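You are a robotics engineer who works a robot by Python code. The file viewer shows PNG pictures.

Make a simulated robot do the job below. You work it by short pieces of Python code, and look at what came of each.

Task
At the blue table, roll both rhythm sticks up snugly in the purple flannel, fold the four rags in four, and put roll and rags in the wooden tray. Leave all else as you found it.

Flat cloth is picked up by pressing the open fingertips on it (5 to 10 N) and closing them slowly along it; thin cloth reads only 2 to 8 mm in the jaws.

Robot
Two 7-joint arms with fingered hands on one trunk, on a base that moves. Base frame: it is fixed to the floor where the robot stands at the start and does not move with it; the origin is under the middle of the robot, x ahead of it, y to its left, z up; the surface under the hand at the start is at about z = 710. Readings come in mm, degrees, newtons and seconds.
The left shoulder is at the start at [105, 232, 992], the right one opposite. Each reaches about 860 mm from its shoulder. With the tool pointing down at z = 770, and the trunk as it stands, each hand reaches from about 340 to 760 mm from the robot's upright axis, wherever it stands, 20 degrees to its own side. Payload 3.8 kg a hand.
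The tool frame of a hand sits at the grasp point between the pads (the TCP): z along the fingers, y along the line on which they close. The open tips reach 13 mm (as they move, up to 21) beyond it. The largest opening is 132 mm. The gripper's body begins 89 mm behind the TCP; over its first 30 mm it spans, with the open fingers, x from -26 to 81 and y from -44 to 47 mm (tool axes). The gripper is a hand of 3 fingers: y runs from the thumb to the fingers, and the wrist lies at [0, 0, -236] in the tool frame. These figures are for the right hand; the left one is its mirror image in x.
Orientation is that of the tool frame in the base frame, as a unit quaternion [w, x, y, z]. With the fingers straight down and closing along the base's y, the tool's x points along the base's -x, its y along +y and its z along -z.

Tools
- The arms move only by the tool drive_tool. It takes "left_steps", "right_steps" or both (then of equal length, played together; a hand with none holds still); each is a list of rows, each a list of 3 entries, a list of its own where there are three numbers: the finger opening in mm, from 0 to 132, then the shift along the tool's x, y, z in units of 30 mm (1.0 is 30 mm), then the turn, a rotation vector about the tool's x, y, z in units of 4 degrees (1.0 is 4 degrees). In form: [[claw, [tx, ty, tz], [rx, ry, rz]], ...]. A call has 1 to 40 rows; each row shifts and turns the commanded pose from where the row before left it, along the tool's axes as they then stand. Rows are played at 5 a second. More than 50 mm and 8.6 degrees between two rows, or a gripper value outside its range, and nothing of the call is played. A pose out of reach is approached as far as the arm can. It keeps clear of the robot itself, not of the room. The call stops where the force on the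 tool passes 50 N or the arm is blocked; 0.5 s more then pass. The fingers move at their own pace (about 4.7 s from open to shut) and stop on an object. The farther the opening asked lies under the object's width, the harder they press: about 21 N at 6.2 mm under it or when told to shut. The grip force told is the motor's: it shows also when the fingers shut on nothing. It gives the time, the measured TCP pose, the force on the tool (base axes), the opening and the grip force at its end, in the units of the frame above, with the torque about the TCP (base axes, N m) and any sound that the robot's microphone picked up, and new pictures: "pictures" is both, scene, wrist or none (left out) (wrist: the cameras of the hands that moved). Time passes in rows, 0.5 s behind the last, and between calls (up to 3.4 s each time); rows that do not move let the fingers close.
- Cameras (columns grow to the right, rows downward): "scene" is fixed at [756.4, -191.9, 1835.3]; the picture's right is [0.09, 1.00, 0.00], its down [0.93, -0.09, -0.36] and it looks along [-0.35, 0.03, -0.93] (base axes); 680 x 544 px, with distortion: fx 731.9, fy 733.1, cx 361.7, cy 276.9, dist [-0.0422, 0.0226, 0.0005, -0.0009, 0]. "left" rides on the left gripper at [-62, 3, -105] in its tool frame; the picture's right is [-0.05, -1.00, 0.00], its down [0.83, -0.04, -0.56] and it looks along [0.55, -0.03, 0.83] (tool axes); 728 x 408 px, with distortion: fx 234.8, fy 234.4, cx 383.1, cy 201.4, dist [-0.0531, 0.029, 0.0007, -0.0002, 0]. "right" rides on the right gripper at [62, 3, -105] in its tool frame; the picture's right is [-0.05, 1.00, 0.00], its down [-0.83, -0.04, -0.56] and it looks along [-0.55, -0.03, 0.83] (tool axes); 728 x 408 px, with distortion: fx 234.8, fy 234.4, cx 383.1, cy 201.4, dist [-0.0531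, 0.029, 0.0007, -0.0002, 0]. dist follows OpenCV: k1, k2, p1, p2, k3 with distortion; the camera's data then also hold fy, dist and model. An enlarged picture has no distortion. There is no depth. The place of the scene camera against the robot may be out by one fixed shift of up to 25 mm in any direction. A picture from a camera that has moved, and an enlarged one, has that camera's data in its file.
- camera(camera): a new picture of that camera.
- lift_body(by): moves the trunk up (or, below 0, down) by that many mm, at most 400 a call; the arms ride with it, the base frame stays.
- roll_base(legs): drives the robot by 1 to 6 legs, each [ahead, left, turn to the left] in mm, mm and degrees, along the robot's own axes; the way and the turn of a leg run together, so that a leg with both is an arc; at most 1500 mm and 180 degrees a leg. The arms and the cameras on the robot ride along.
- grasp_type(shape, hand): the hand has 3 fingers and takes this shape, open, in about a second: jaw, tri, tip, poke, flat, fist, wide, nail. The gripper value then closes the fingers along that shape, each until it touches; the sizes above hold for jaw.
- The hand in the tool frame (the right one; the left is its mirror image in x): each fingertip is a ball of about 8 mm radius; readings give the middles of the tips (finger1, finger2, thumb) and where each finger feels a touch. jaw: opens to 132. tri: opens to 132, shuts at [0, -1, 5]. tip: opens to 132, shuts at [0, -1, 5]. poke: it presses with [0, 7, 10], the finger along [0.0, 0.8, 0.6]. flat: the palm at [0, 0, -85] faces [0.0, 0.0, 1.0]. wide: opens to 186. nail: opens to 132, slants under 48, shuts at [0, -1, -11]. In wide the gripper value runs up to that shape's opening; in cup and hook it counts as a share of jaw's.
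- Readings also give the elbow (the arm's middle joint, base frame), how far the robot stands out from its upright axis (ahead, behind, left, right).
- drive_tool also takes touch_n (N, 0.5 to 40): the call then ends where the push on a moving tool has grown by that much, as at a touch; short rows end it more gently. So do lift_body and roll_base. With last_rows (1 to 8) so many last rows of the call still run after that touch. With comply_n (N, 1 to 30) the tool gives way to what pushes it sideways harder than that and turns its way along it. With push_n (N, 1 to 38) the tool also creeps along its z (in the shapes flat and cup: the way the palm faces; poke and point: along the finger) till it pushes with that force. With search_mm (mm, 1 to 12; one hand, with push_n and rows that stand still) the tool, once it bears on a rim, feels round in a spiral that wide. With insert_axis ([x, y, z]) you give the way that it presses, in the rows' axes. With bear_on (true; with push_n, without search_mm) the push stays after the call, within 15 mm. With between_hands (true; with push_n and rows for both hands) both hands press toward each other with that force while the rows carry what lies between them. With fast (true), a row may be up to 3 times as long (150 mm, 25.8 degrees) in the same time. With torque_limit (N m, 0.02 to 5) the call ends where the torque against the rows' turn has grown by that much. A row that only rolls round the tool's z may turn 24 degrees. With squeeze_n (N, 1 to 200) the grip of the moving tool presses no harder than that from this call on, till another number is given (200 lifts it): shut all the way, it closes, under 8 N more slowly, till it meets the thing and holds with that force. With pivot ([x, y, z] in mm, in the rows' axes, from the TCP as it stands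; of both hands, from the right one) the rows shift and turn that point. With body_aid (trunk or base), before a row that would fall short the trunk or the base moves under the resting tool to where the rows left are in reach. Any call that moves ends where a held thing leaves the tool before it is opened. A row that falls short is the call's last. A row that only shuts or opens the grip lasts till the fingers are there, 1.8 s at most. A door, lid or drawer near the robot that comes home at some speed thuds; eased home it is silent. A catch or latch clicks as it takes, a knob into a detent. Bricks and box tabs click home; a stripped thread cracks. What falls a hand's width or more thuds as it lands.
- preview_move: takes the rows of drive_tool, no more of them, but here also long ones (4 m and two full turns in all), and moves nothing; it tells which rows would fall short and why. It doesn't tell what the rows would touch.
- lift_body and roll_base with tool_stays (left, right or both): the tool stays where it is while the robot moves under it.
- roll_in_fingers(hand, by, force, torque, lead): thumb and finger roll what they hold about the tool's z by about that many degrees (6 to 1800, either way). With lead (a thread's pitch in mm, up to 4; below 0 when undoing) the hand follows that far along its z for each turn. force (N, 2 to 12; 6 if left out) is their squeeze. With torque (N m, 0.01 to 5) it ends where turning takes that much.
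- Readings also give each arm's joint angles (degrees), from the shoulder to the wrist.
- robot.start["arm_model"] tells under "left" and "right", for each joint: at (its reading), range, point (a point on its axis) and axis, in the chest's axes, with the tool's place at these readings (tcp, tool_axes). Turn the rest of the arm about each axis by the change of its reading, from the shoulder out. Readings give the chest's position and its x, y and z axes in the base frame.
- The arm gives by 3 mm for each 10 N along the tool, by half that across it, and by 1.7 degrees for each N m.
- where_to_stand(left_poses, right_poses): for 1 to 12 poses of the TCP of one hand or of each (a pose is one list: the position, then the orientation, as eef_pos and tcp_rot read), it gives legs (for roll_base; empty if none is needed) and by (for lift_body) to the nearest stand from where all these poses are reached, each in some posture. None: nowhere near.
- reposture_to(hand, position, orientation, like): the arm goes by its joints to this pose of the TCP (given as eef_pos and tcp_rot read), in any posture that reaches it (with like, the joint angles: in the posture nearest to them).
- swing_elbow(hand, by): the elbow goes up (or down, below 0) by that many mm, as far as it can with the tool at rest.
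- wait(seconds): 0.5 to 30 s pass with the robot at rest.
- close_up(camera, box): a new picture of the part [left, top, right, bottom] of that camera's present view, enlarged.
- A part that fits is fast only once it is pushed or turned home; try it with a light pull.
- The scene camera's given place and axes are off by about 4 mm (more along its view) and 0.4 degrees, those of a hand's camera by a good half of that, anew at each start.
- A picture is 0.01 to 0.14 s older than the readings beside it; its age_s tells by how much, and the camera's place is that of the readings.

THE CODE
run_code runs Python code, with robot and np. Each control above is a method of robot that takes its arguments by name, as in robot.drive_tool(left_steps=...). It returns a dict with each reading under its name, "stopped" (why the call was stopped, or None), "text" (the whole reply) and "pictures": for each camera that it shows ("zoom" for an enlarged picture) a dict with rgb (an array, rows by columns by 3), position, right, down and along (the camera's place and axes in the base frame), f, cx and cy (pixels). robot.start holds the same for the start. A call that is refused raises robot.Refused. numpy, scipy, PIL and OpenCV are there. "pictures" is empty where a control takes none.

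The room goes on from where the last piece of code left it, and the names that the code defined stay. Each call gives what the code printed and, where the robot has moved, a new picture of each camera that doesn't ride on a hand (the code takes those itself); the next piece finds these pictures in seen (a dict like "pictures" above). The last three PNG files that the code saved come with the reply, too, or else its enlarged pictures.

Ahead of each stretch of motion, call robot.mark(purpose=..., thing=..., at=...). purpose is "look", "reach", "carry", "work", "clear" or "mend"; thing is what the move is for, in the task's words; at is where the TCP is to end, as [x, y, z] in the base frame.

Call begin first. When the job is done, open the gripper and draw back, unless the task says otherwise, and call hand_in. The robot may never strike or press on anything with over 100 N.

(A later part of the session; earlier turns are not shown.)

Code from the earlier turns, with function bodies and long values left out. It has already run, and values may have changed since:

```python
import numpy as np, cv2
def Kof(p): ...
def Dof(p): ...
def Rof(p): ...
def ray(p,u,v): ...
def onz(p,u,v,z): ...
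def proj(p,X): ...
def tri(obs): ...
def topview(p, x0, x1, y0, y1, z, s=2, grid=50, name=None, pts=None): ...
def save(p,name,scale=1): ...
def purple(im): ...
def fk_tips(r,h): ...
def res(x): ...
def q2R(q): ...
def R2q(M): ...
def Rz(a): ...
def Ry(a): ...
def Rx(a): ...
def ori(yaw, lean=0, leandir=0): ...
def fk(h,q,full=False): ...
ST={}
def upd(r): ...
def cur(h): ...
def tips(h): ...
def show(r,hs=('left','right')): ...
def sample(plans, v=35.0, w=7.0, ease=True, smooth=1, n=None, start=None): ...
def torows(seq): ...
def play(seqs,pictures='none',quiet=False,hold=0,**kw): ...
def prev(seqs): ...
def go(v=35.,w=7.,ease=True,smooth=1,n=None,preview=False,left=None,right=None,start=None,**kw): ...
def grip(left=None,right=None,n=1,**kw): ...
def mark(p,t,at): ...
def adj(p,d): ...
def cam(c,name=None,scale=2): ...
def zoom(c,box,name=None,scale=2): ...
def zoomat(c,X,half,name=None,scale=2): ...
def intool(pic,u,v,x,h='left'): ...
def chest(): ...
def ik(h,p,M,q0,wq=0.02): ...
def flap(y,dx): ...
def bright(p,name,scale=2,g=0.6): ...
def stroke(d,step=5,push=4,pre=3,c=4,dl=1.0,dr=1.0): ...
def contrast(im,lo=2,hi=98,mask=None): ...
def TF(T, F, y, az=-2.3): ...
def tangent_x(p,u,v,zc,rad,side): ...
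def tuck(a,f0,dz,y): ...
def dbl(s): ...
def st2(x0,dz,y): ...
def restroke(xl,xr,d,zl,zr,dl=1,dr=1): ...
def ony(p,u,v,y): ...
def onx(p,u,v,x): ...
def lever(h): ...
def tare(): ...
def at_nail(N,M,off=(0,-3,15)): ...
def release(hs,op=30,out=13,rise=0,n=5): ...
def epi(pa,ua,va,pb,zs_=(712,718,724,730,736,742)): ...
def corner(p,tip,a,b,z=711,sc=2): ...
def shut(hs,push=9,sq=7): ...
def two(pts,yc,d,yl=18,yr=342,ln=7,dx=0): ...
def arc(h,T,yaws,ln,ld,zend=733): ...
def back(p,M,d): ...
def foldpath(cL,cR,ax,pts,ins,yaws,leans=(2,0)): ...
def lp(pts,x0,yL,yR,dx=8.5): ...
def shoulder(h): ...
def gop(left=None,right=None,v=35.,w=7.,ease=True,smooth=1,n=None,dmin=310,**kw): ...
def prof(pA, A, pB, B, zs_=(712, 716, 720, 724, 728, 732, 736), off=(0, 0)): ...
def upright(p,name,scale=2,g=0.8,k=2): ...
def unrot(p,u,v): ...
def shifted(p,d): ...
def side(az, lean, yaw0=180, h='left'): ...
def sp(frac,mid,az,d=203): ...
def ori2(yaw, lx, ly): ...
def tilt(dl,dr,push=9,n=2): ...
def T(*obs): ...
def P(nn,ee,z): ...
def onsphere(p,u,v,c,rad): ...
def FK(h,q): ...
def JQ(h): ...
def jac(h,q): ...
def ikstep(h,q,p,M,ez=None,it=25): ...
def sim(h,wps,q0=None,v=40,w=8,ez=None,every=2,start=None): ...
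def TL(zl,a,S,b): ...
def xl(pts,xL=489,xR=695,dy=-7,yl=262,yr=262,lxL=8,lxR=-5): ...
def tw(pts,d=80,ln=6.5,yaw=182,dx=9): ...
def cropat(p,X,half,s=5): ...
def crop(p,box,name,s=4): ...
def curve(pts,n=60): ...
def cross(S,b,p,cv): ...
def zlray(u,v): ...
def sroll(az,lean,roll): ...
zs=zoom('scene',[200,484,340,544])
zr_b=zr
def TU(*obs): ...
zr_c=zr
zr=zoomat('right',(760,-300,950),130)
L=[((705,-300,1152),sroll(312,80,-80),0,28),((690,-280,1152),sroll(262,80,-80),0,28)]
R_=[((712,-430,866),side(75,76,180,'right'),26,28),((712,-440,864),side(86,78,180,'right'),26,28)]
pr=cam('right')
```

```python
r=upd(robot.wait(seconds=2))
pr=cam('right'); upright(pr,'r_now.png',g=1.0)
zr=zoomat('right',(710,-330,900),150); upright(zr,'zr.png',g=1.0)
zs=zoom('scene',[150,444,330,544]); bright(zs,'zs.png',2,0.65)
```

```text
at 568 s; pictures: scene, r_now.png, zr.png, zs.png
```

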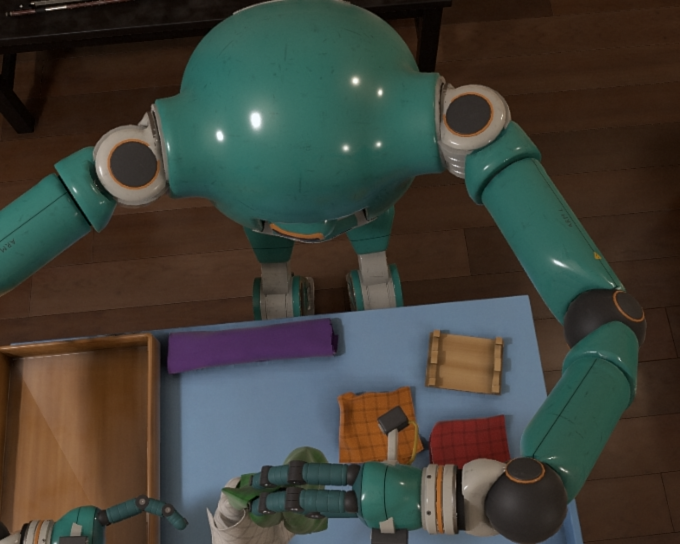

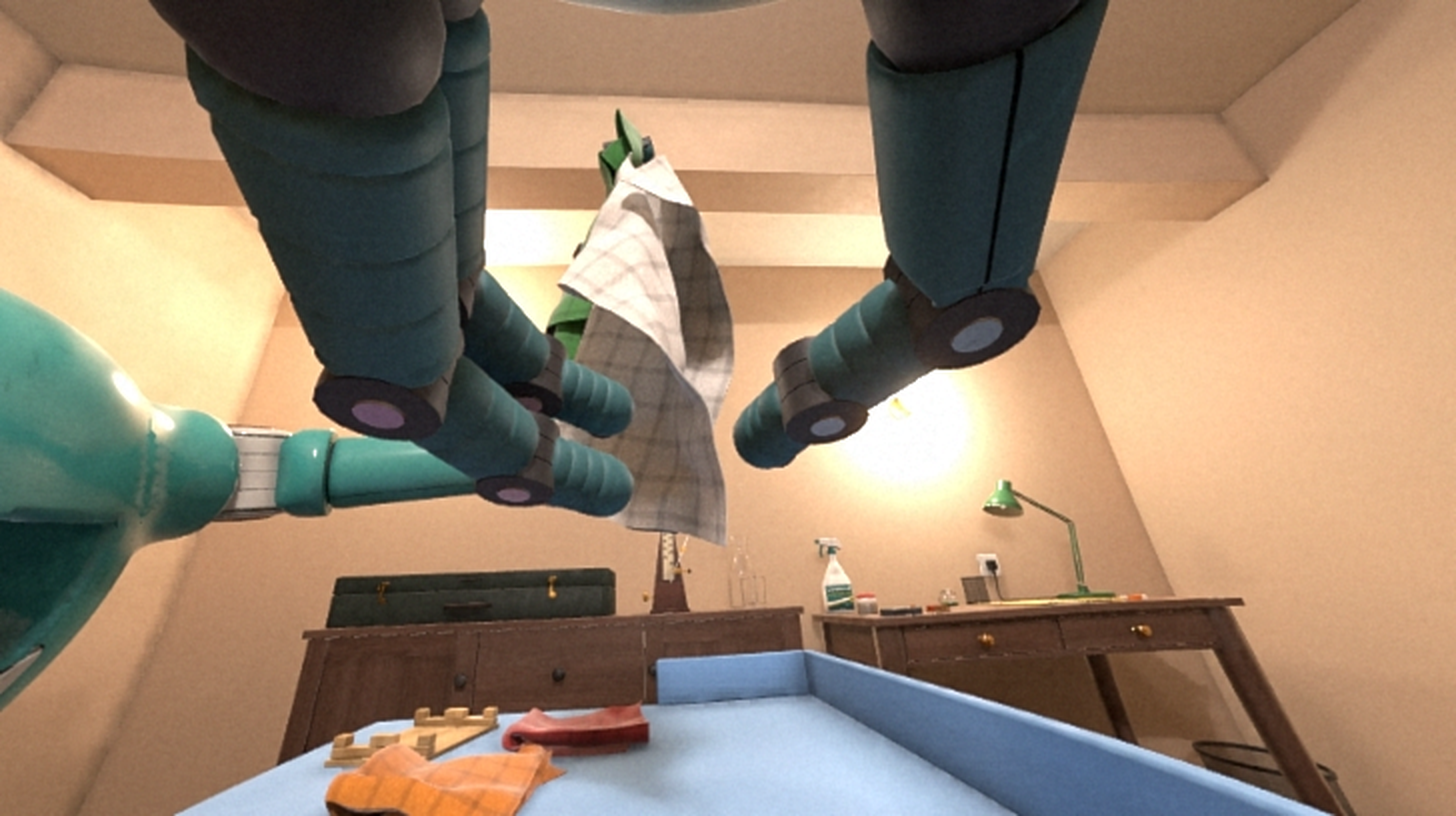

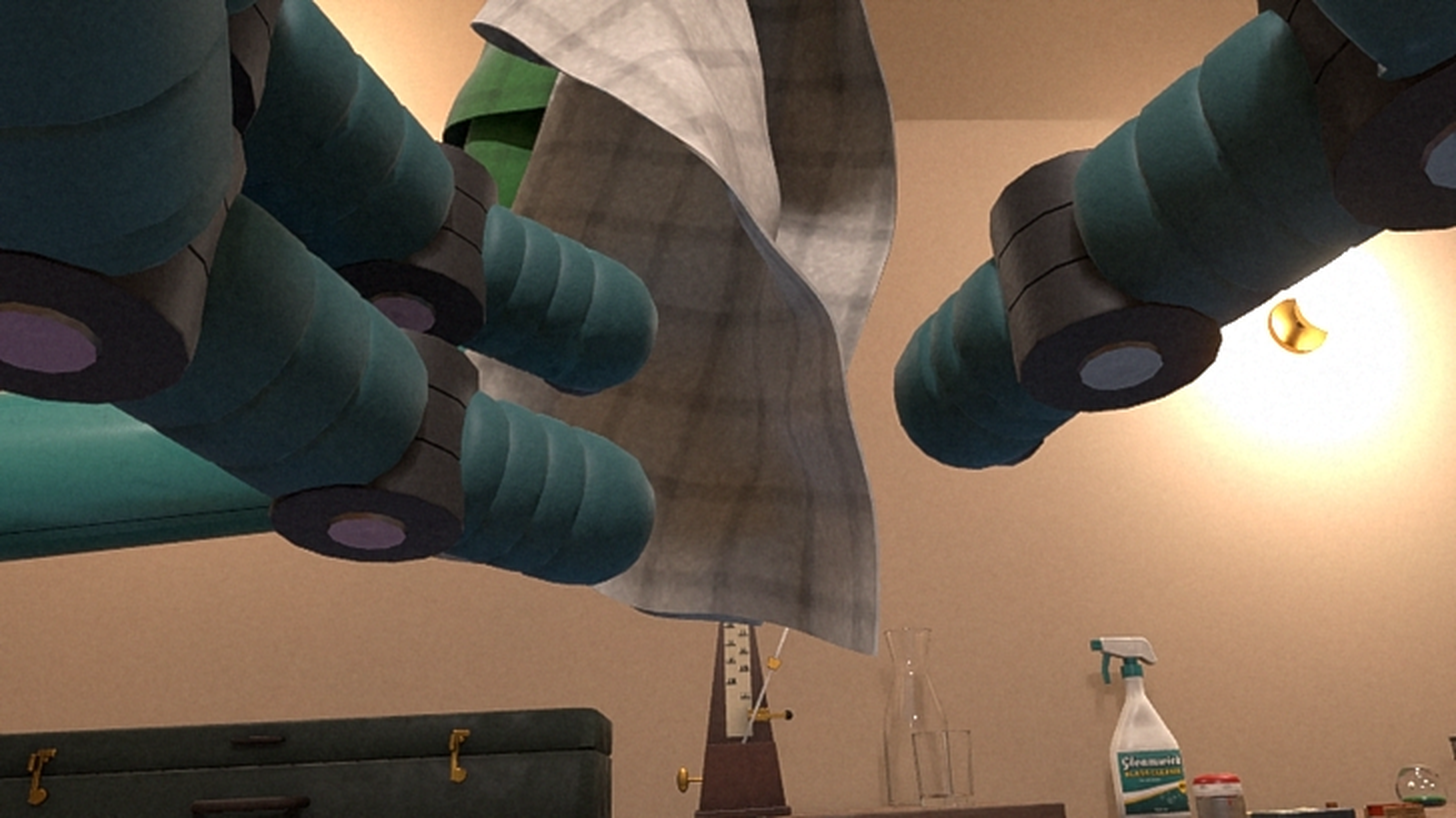

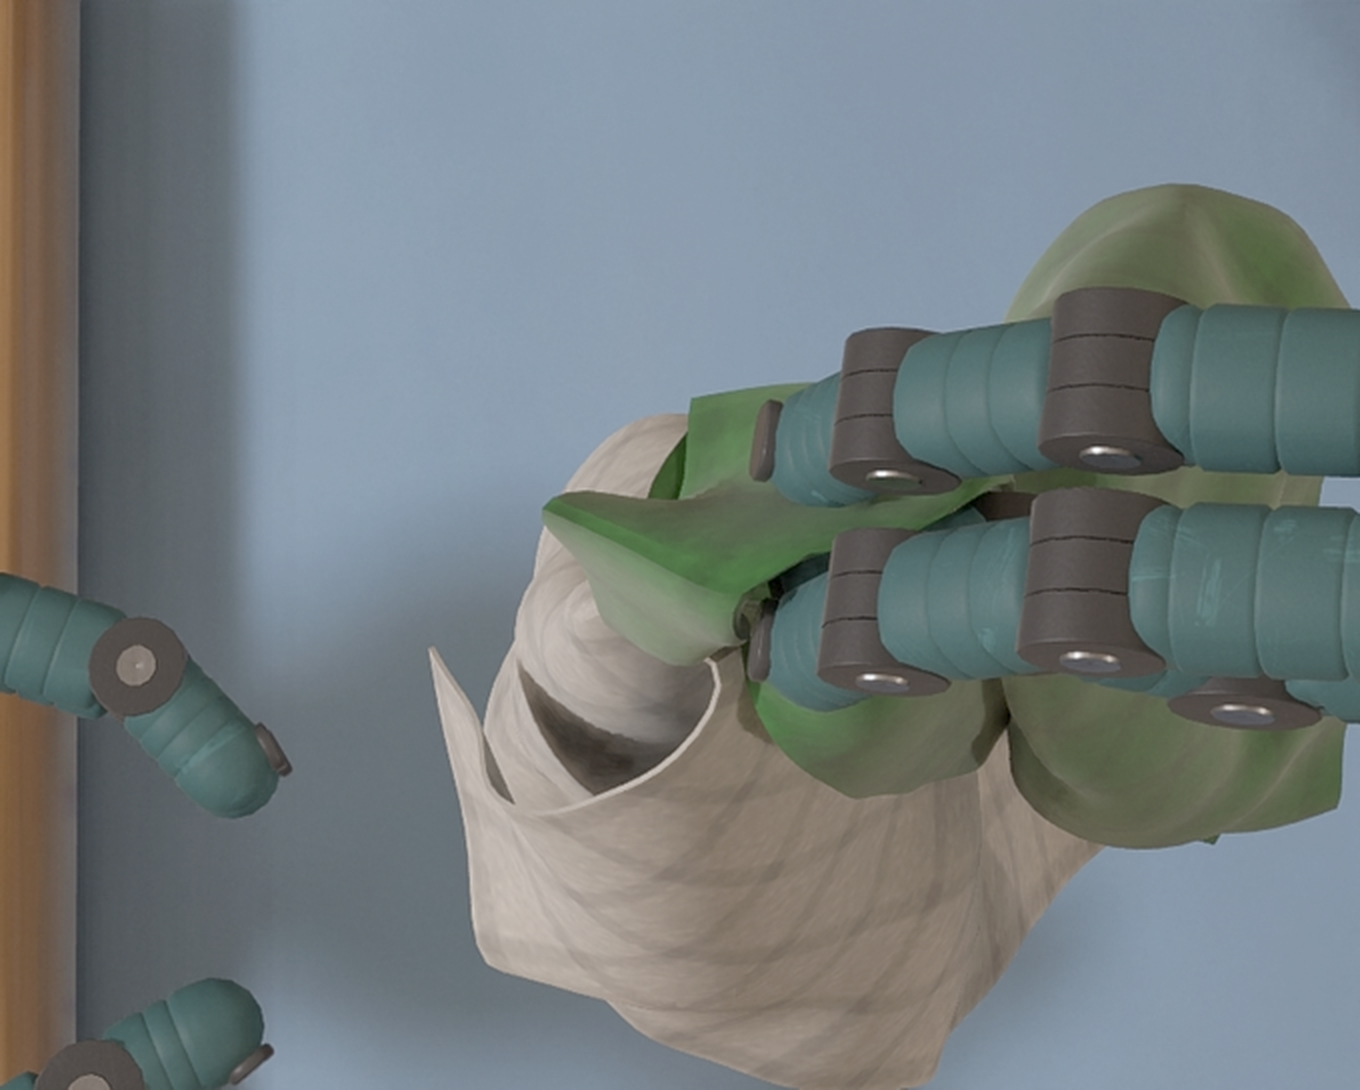

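```python
zr_d=zr
o,d=ray(zr,*unrot(zr,876,655)); print([(o+d*(y-o[1])/d[1]).round().tolist() for y in (-360,-340,-320,-300)])
mark('reach','white rag',(738,-392,862))
r=gop(right=[((738,-392,862),side(104,78,180,'right'),26,20)])
zr=zoomat('right',(725,-330,865),80); upright(zr,'zr.png',g=1.0)
pr=cam('right'); upright(pr,'r_now.png',g=1.0)
```

```text
[[733.0, -360.0, 844.0], [736.0, -340.0, 846.0], [739.0, -320.0, 848.0], [743.0, -300.0, 850.0]]
t 569.0 stopped: None
  right [ 737.5 -391.4  862. ] yaw -166.2 z [-0.23  0.95 -0.2 ] F [-0.2, -1.3, 0.6] gap 26.3 gf 0.1 q [106, 62, -77, 48, -7, 92, -11]
  | right joints allow a turn about the tool's z of: [200.0, -170.0]
  | stops so far: 2
at 569 s; pictures: scene, zr.png, r_now.png
```

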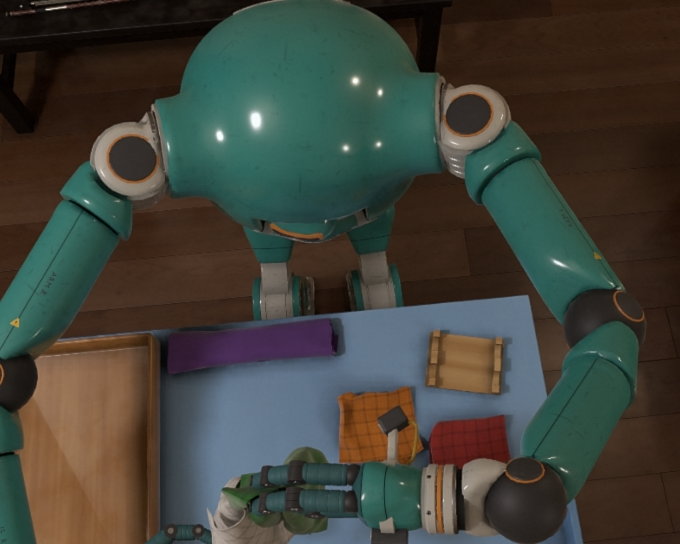

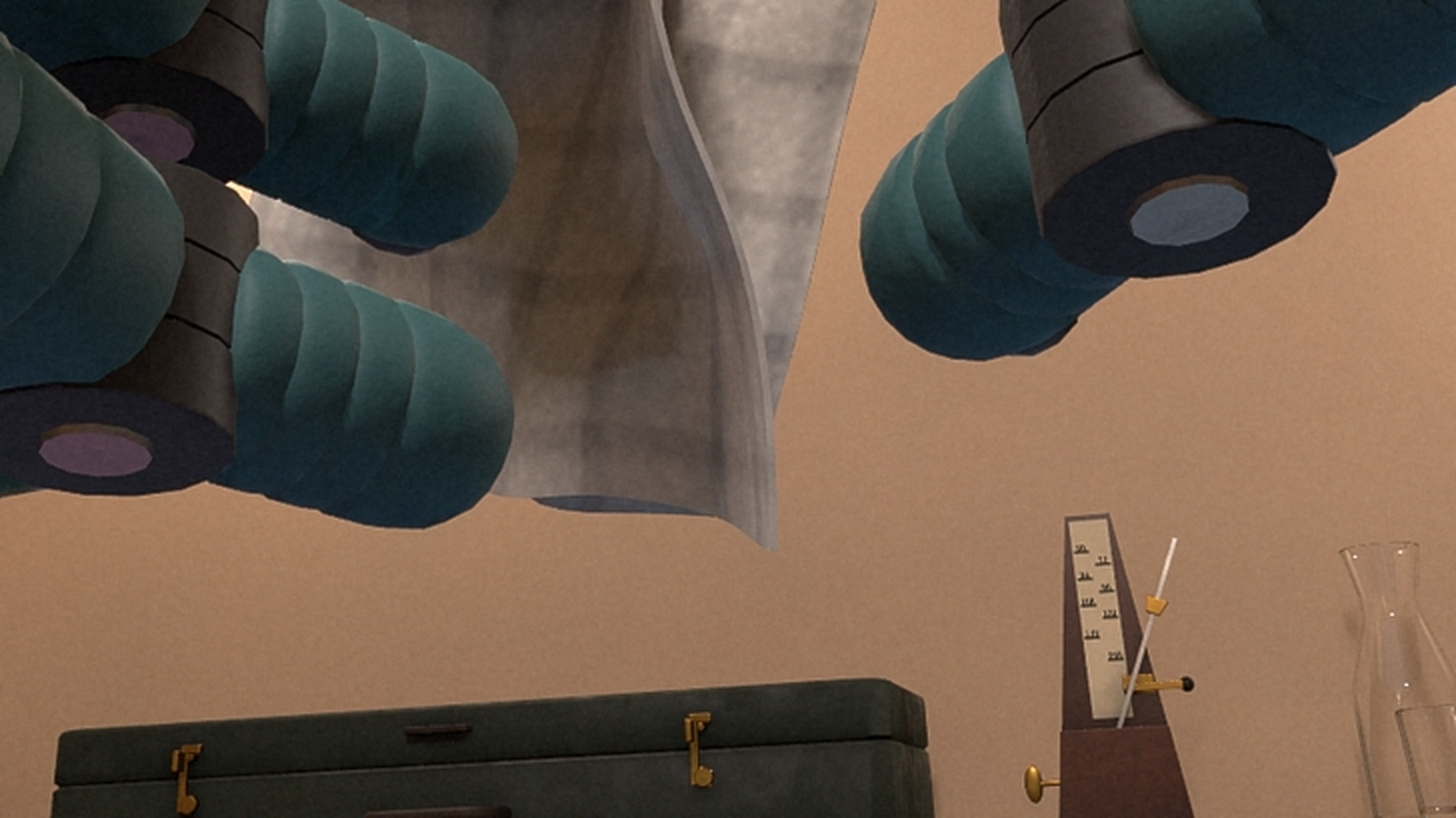

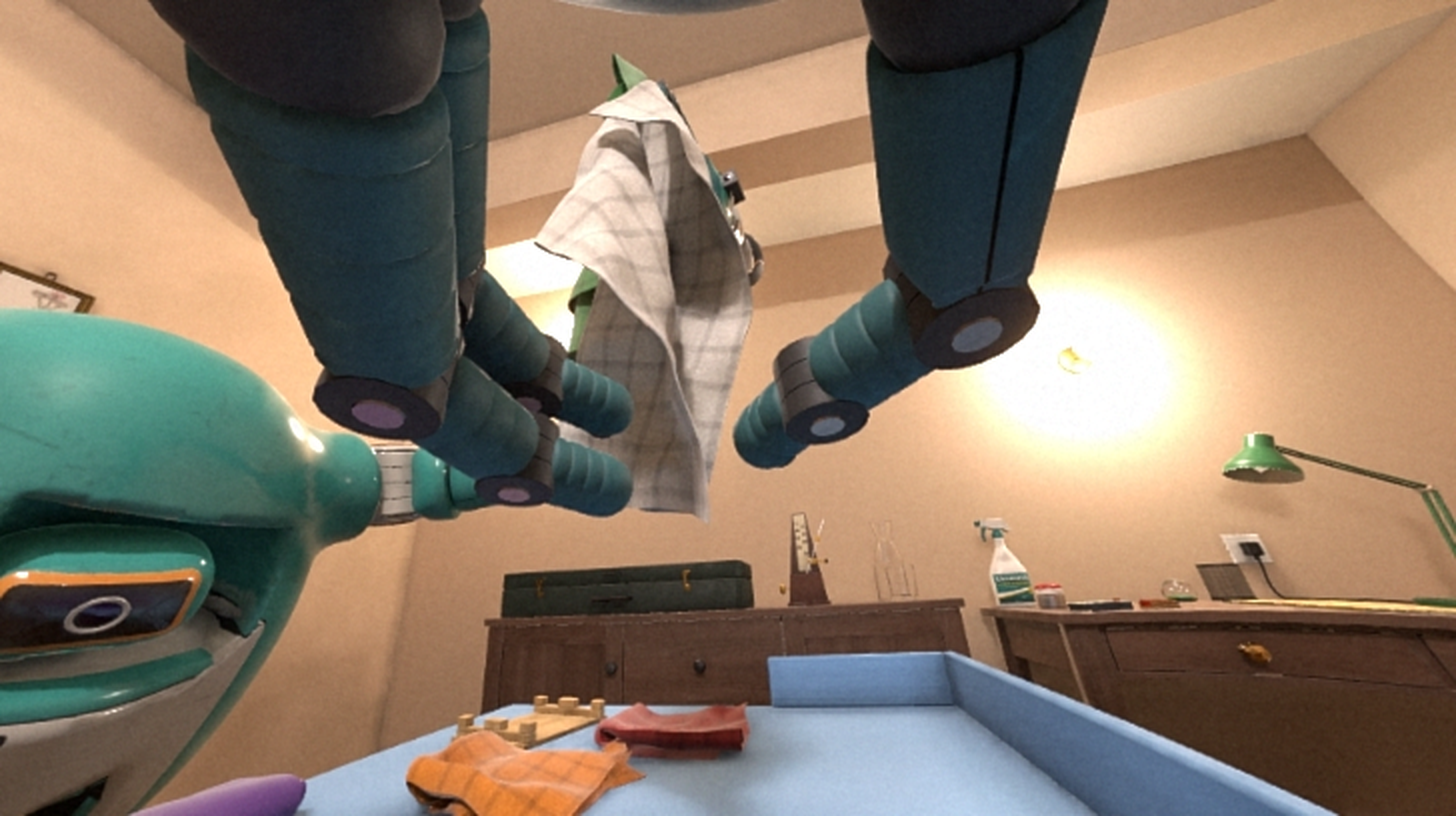

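```python
zr_e=zr
C2,e=TU((zr_d,876,655),(zr_e,775,551)); print('C2',C2,e)
print('bend',TU((zr_d,790,628),(zr_e,722,518)))
print('bend2',TU((zr_d,636,608),(zr_e,533,499)))
for v_ in (460,380,300):
    best=[]
    for ve in range(150,551,5):
        ue=np.interp(ve,[150,220,300,380,460,551],[700,730,758,770,775,775]); ud=np.interp(v_,[300,330,380,460,540,655],[820,835,848,862,875,876])
        X,e=TU((zr_d,ud,v_),(zr_e,ue,ve)); best.append((e[0],X.tolist()))
    print(min(best))
print(cur('right'))
```

```text
C2 [ 734.  -351.5  844.9] [0.1, 0.1]
bend (array([ 722. , -318.1,  854.3]), [0.0, 0.0])
bend2 (array([ 689.2, -289.1,  864. ]), [0.2, 0.2])
(0.0, [732.5, -362.0, 877.7])
(5.0, [730.6, -357.7, 889.2])
(12.5, [727.7, -353.9, 899.0])
(array([ 737.5, -391.4,  862. ]), array([[ 0.05196761, -0.97125524, -0.23229856],
       [-0.1982281 , -0.23801668,  0.95081737],
       [-0.97877729, -0.0033636 , -0.20489924]]))
at 569 s; pictures: none, as the robot has not moved
```

```python
tgt=np.array([730.,-347,862.5]); MRp=side(105,78,180,'right')
mark('reach','white rag',tgt)
r=gop(right=[(tgt,MRp,24,14)],squeeze_n=8)
zr=zoomat('right',tgt,60); upright(zr,'zr0.png',g=1.0)
r=grip(right=0,n=1,squeeze_n=8)
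zr=zoomat('right',tgt,60); upright(zr,'zr.png',g=1.0)
```

```text
t 570.4 stopped: None
  right [ 729.9 -347.2  862.3] yaw -164.7 z [-0.26  0.94 -0.21] F [0.0, -1.4, 0.5] gap 22.8 gf 0.0 q [108, 62, -80, 55, -6, 86, -10]
  | right joints allow a turn about the tool's z of: [200.0, -180.0]
  | stops so far: 2
t 571.7 stopped: None
  right [ 730.1 -347.5  862. ] yaw -164.8 z [-0.26  0.94 -0.21] F [0.0, -1.2, 0.4] gap 0.0 gf 3.9 q [108, 62, -80, 55, -6, 86, -10]
  | left_mean force: [1.06, -0.47, -0.7]
  | right_mean force: [0.08, -1.33, 0.36]
  | right joints allow a turn about the tool's z of: [200.0, -180.0]
  | stops so far: 2
at 572 s; pictures: scene, zr0.png, zr.png
```

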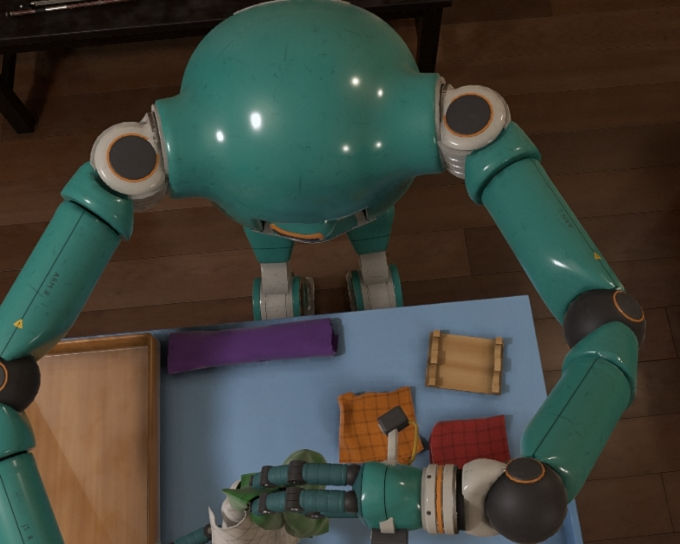

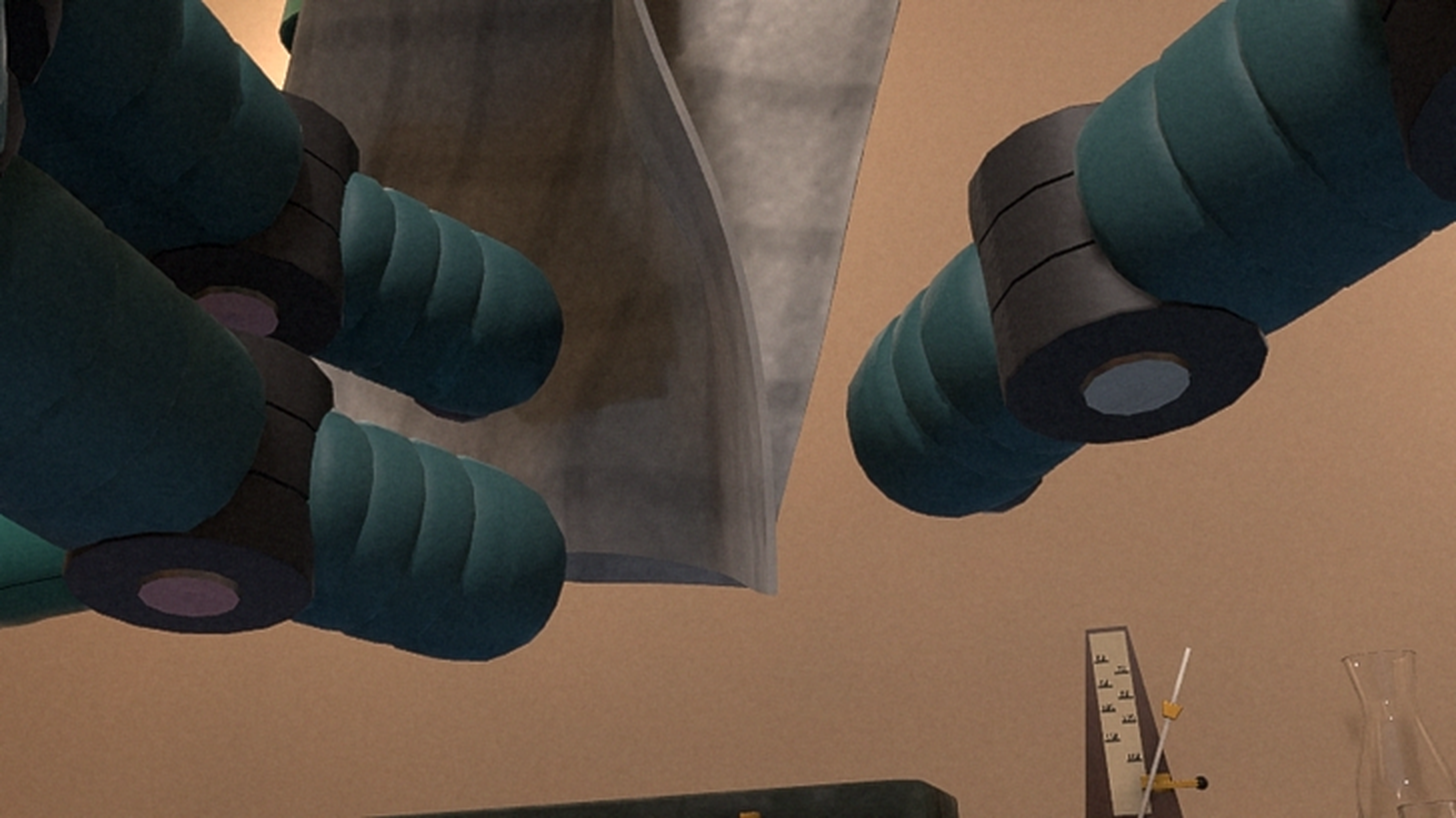

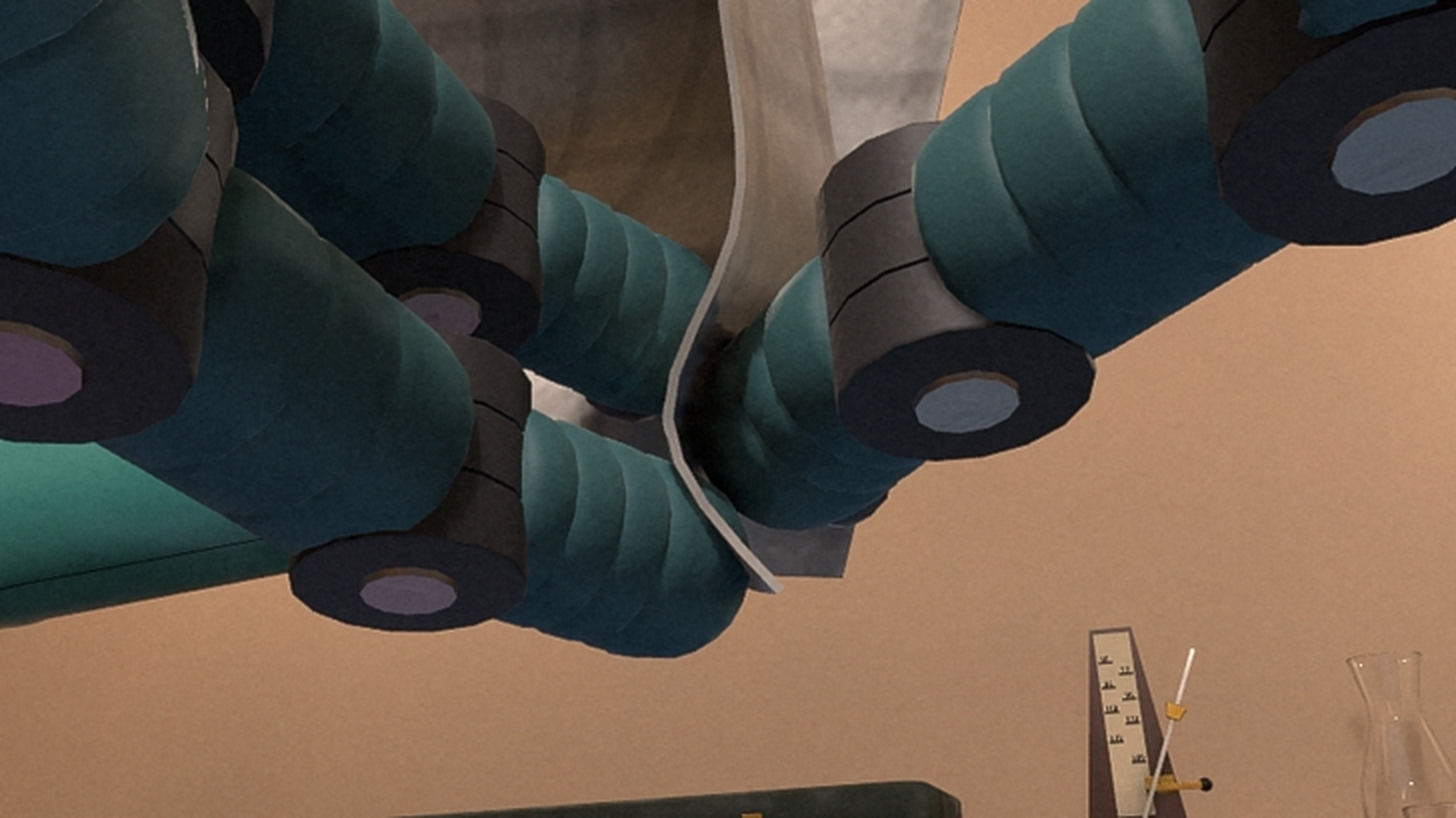

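```python
L=[((610,-345,1085),sroll(272,70,-80),0,28),((505,-425,985),sroll(280,55,-80),0,28),((500,-370,880),sroll(280,48,-80),0,22),((508,-310,800),sroll(280,42,-80),0,20),((535,-295,765),sroll(280,38,-80),0,15)]
R_=[((735,-375,890),side(100,58,185,'right'),0,28),((735,-400,935),side(90,30,195,'right'),0,28),((720,-400,965),ori2(200,10,10),0,22),((700,-390,975),ori2(205,10,2),0,20),((690,-385,975),ori2(208,10,0),0,15)]
print([round(float(np.linalg.norm(np.subtract(a[0],b[0])))) for a,b in zip(L,R_)])
sim('left',L,every=3); sim('right',R_,every=3)
go(left=L,right=R_,preview=True)
```

```text
[234, 237, 238, 272, 276]
0 [121  50 -41  71 140 -65 -55] elbow [ 532.  113. 1028.] margin 24 j 5
3 [121  55 -48  91 131 -50 -40] elbow [ 522.  138. 1034.] margin 33 j 5
6 [130  58 -62 107 115 -38 -16] elbow [ 514.  138. 1073.] margin 37 j 4
9 [142  53 -76 116  95 -33  13] elbow [ 510.  101. 1121.] margin 27 j 1
12 [146  47 -82 121  81 -35  33] elbow [ 513.   68. 1134.] margin 22 j 4
15 [142  50 -86 127  74 -36  35] elbow [ 519.   84. 1112.] margin 17 j 4
18 [137  52 -90 131  69 -36  35] elbow [ 521.  104. 1090.] margin 13 j 4
21 [133  55 -94 133  66 -35  31] elbow [ 520.  124. 1070.] margin 11 j 4
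24 [132  55 -99 129  70 -34  24] elbow [ 521.  127. 1063.] margin 15 j 4
25 [ 132   55 -100  128   71  -34   22] elbow [ 522.  126. 1061.] margin 16 j 4
0 [108  62 -80  55  -6  86 -10] elbow [ 502. -630.  966.] margin 29 j 6
3 [119  70 -85  65 -19  79  -3] elbow [ 484. -652. 1024.] margin 36 j 6
6 [134  73 -92  72 -38  78  10] elbow [ 470. -651. 1083.] margin 36 j 1
9 [147  72 -97  81 -55  81  21] elbow [ 458. -638. 1130.] margin 22 j 1
12 [ 156   67 -100   89  -66   88   25] elbow [ 455. -610. 1166.] margin 13 j 1
13 [ 157   67 -100   91  -66   89   25] elbow [ 454. -608. 1169.] margin 12 j 1
preview: every row is in reach
left fingertips at the last pose, as now bent (base frame): [[524.0, -301.0, 761.0], [548.0, -296.0, 763.0], [536.0, -293.0, 759.0]]
right fingertips at the last pose, as now bent (base frame): [[693.0, -398.0, 971.0], [681.0, -377.0, 967.0], [697.0, -382.0, 971.0]]
at 573 s; pictures: scene
```

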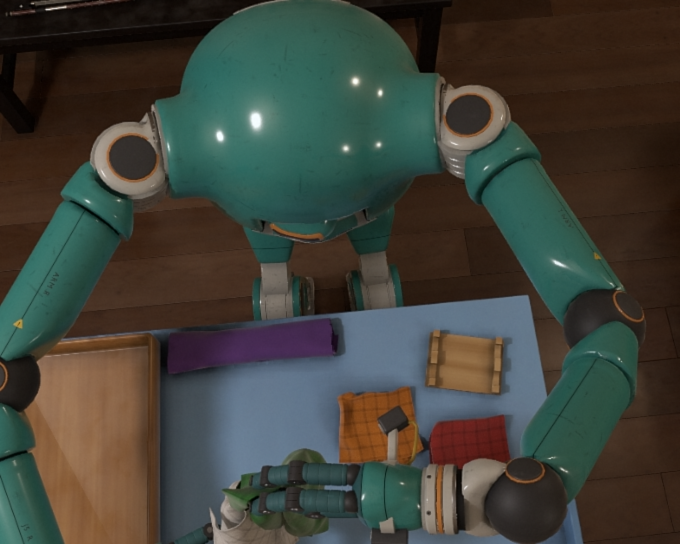

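```python
L[1]=((525,-425,995),sroll(280,55,-80),0,28)
mark('carry','green rag',L[1][0])
r=gop(left=L[:2],right=R_[:2],w=6)
zs=zoomat('scene',(600,-370,800),170); bright(zs,'zs.png',2,0.65)
pr=cam('right'); upright(pr,'r_now.png',g=1.0)
pl=cam('left'); bright(pl,'l_now.png',2,0.8)
```

```text
t 575.4 stopped: None
  left [ 525.1 -424.4  994.2] yaw -97.3 z [ 0.14 -0.81 -0.57] F [0.8, -0.3, -0.2] gap 0.0 gf 15.3 q [147, 47, -81, 115, 90, -35, 23]
  right [ 735.7 -400.6  935.5] yaw -167.4 z [ 0.    0.5  -0.86] F [-0.1, -0.8, 0.1] gap 0.0 gf 7.8 q [138, 72, -92, 74, -46, 80, 15]
  | left joints allow a turn about the tool's z of: [190.0, -160.0]
  | right joints allow a turn about the tool's z of: [180.0, -190.0]
  | stops so far: 2
at 577 s; pictures: scene, zs.png, r_now.png, l_now.png
```

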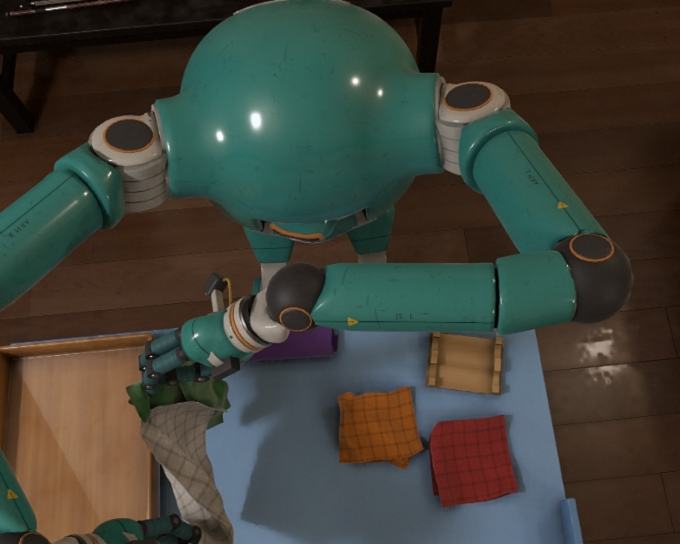

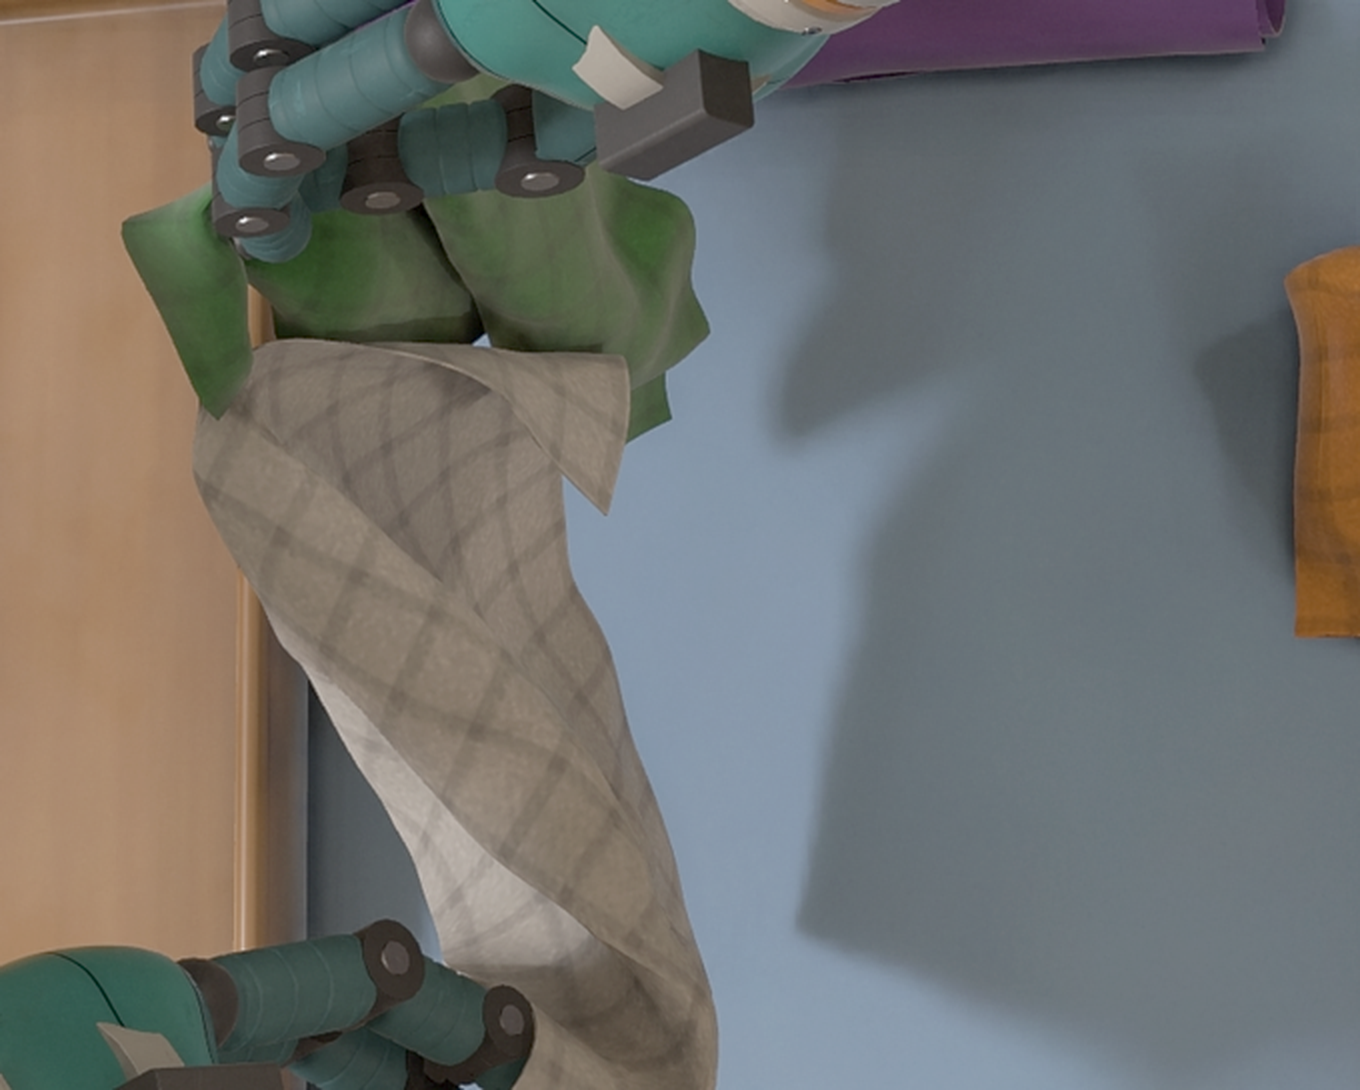

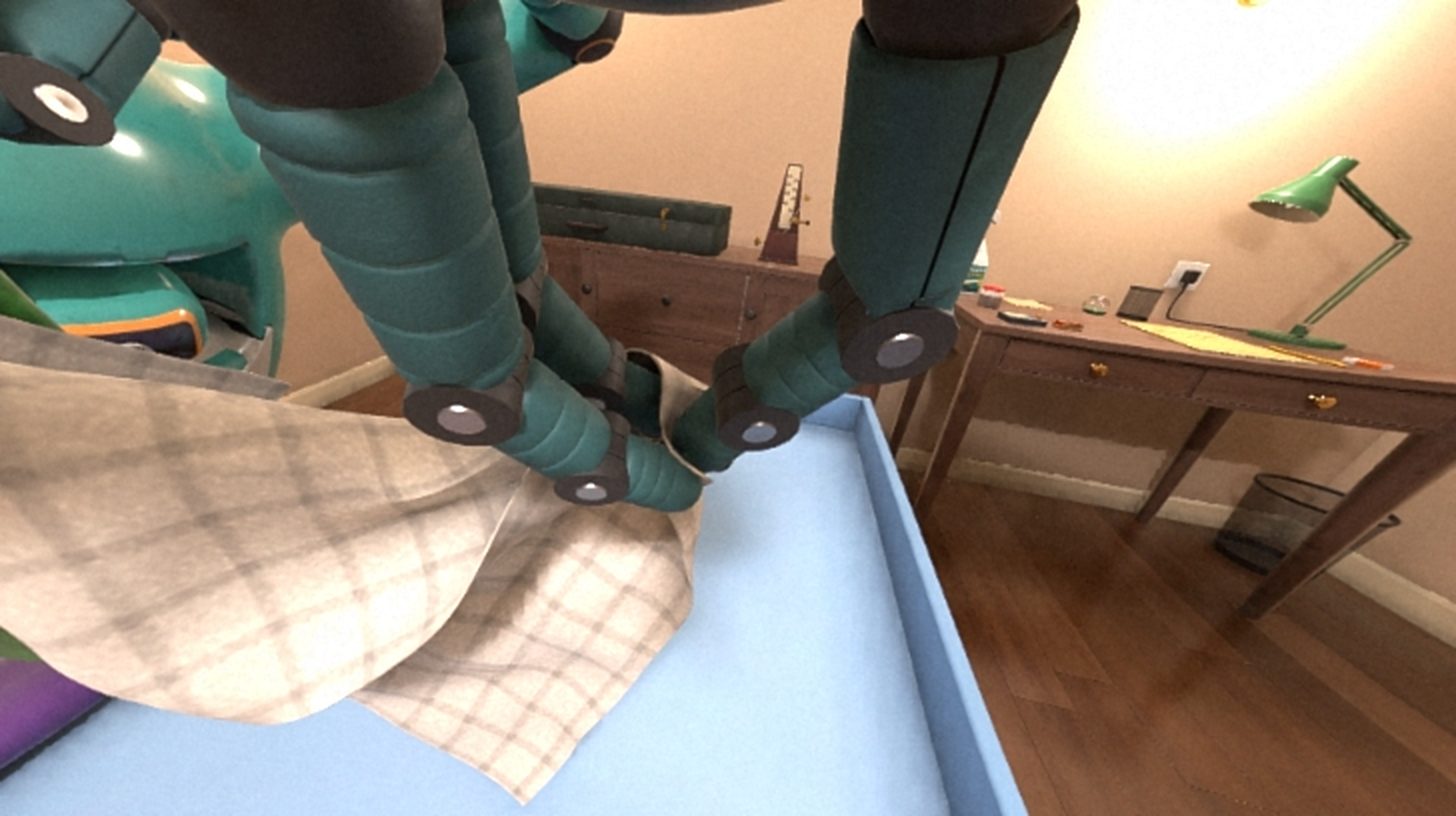

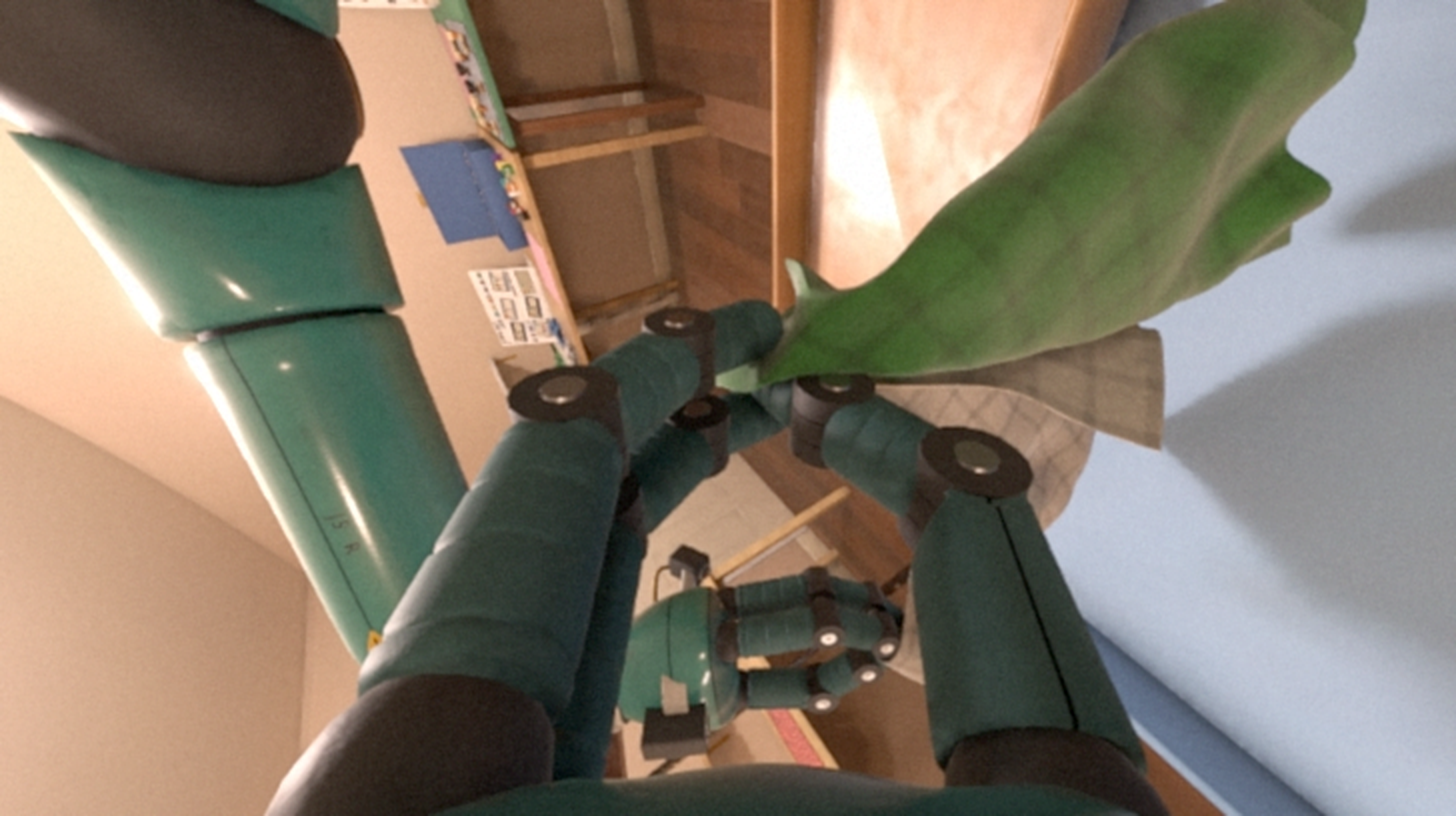

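```python
L=[((515,-400,930),sroll(280,51,-80),0,22),((512,-355,860),sroll(280,47,-80),0,22),((515,-310,800),sroll(280,42,-80),0,20),((538,-295,768),sroll(280,38,-80),0,15)]
R_=[((728,-400,950),ori2(197,6,18),0,22),((715,-398,965),ori2(202,10,8),0,22),((700,-390,975),ori2(206,10,2),0,20),((690,-385,975),ori2(208,10,0),0,15)]
mark('carry','green rag',L[-1][0])
r=gop(left=L,right=R_,w=6)
zs=zoomat('scene',(590,-350,780),160); bright(zs,'zs.png',2,0.65)
pr=cam('right'); upright(pr,'r_now.png',g=1.0)
pl=cam('left'); bright(pl,'l_now.png',2,0.8)
```

```text
t 580.5 stopped: None
  left [ 537.3 -294.5  768.3] yaw -92.2 z [ 0.11 -0.6  -0.79] F [0.4, -0.7, 0.2] gap 0.0 gf 15.1 q [132, 56, -100, 128, 71, -34, 23]
  right [ 689.3 -385.   974.8] yaw -151.4 z [ 0.17 -0.   -0.99] F [-0.4, -0.5, 0.1] gap 0.0 gf 8.0 q [154, 67, -95, 91, -68, 91, 26]
  | left joints allow a turn about the tool's z of: [340.0, -160.0]
  | right joints allow a turn about the tool's z of: [150.0, -200.0]
  | stops so far: 2
at 582 s; pictures: scene, zs.png, r_now.png, l_now.png
```

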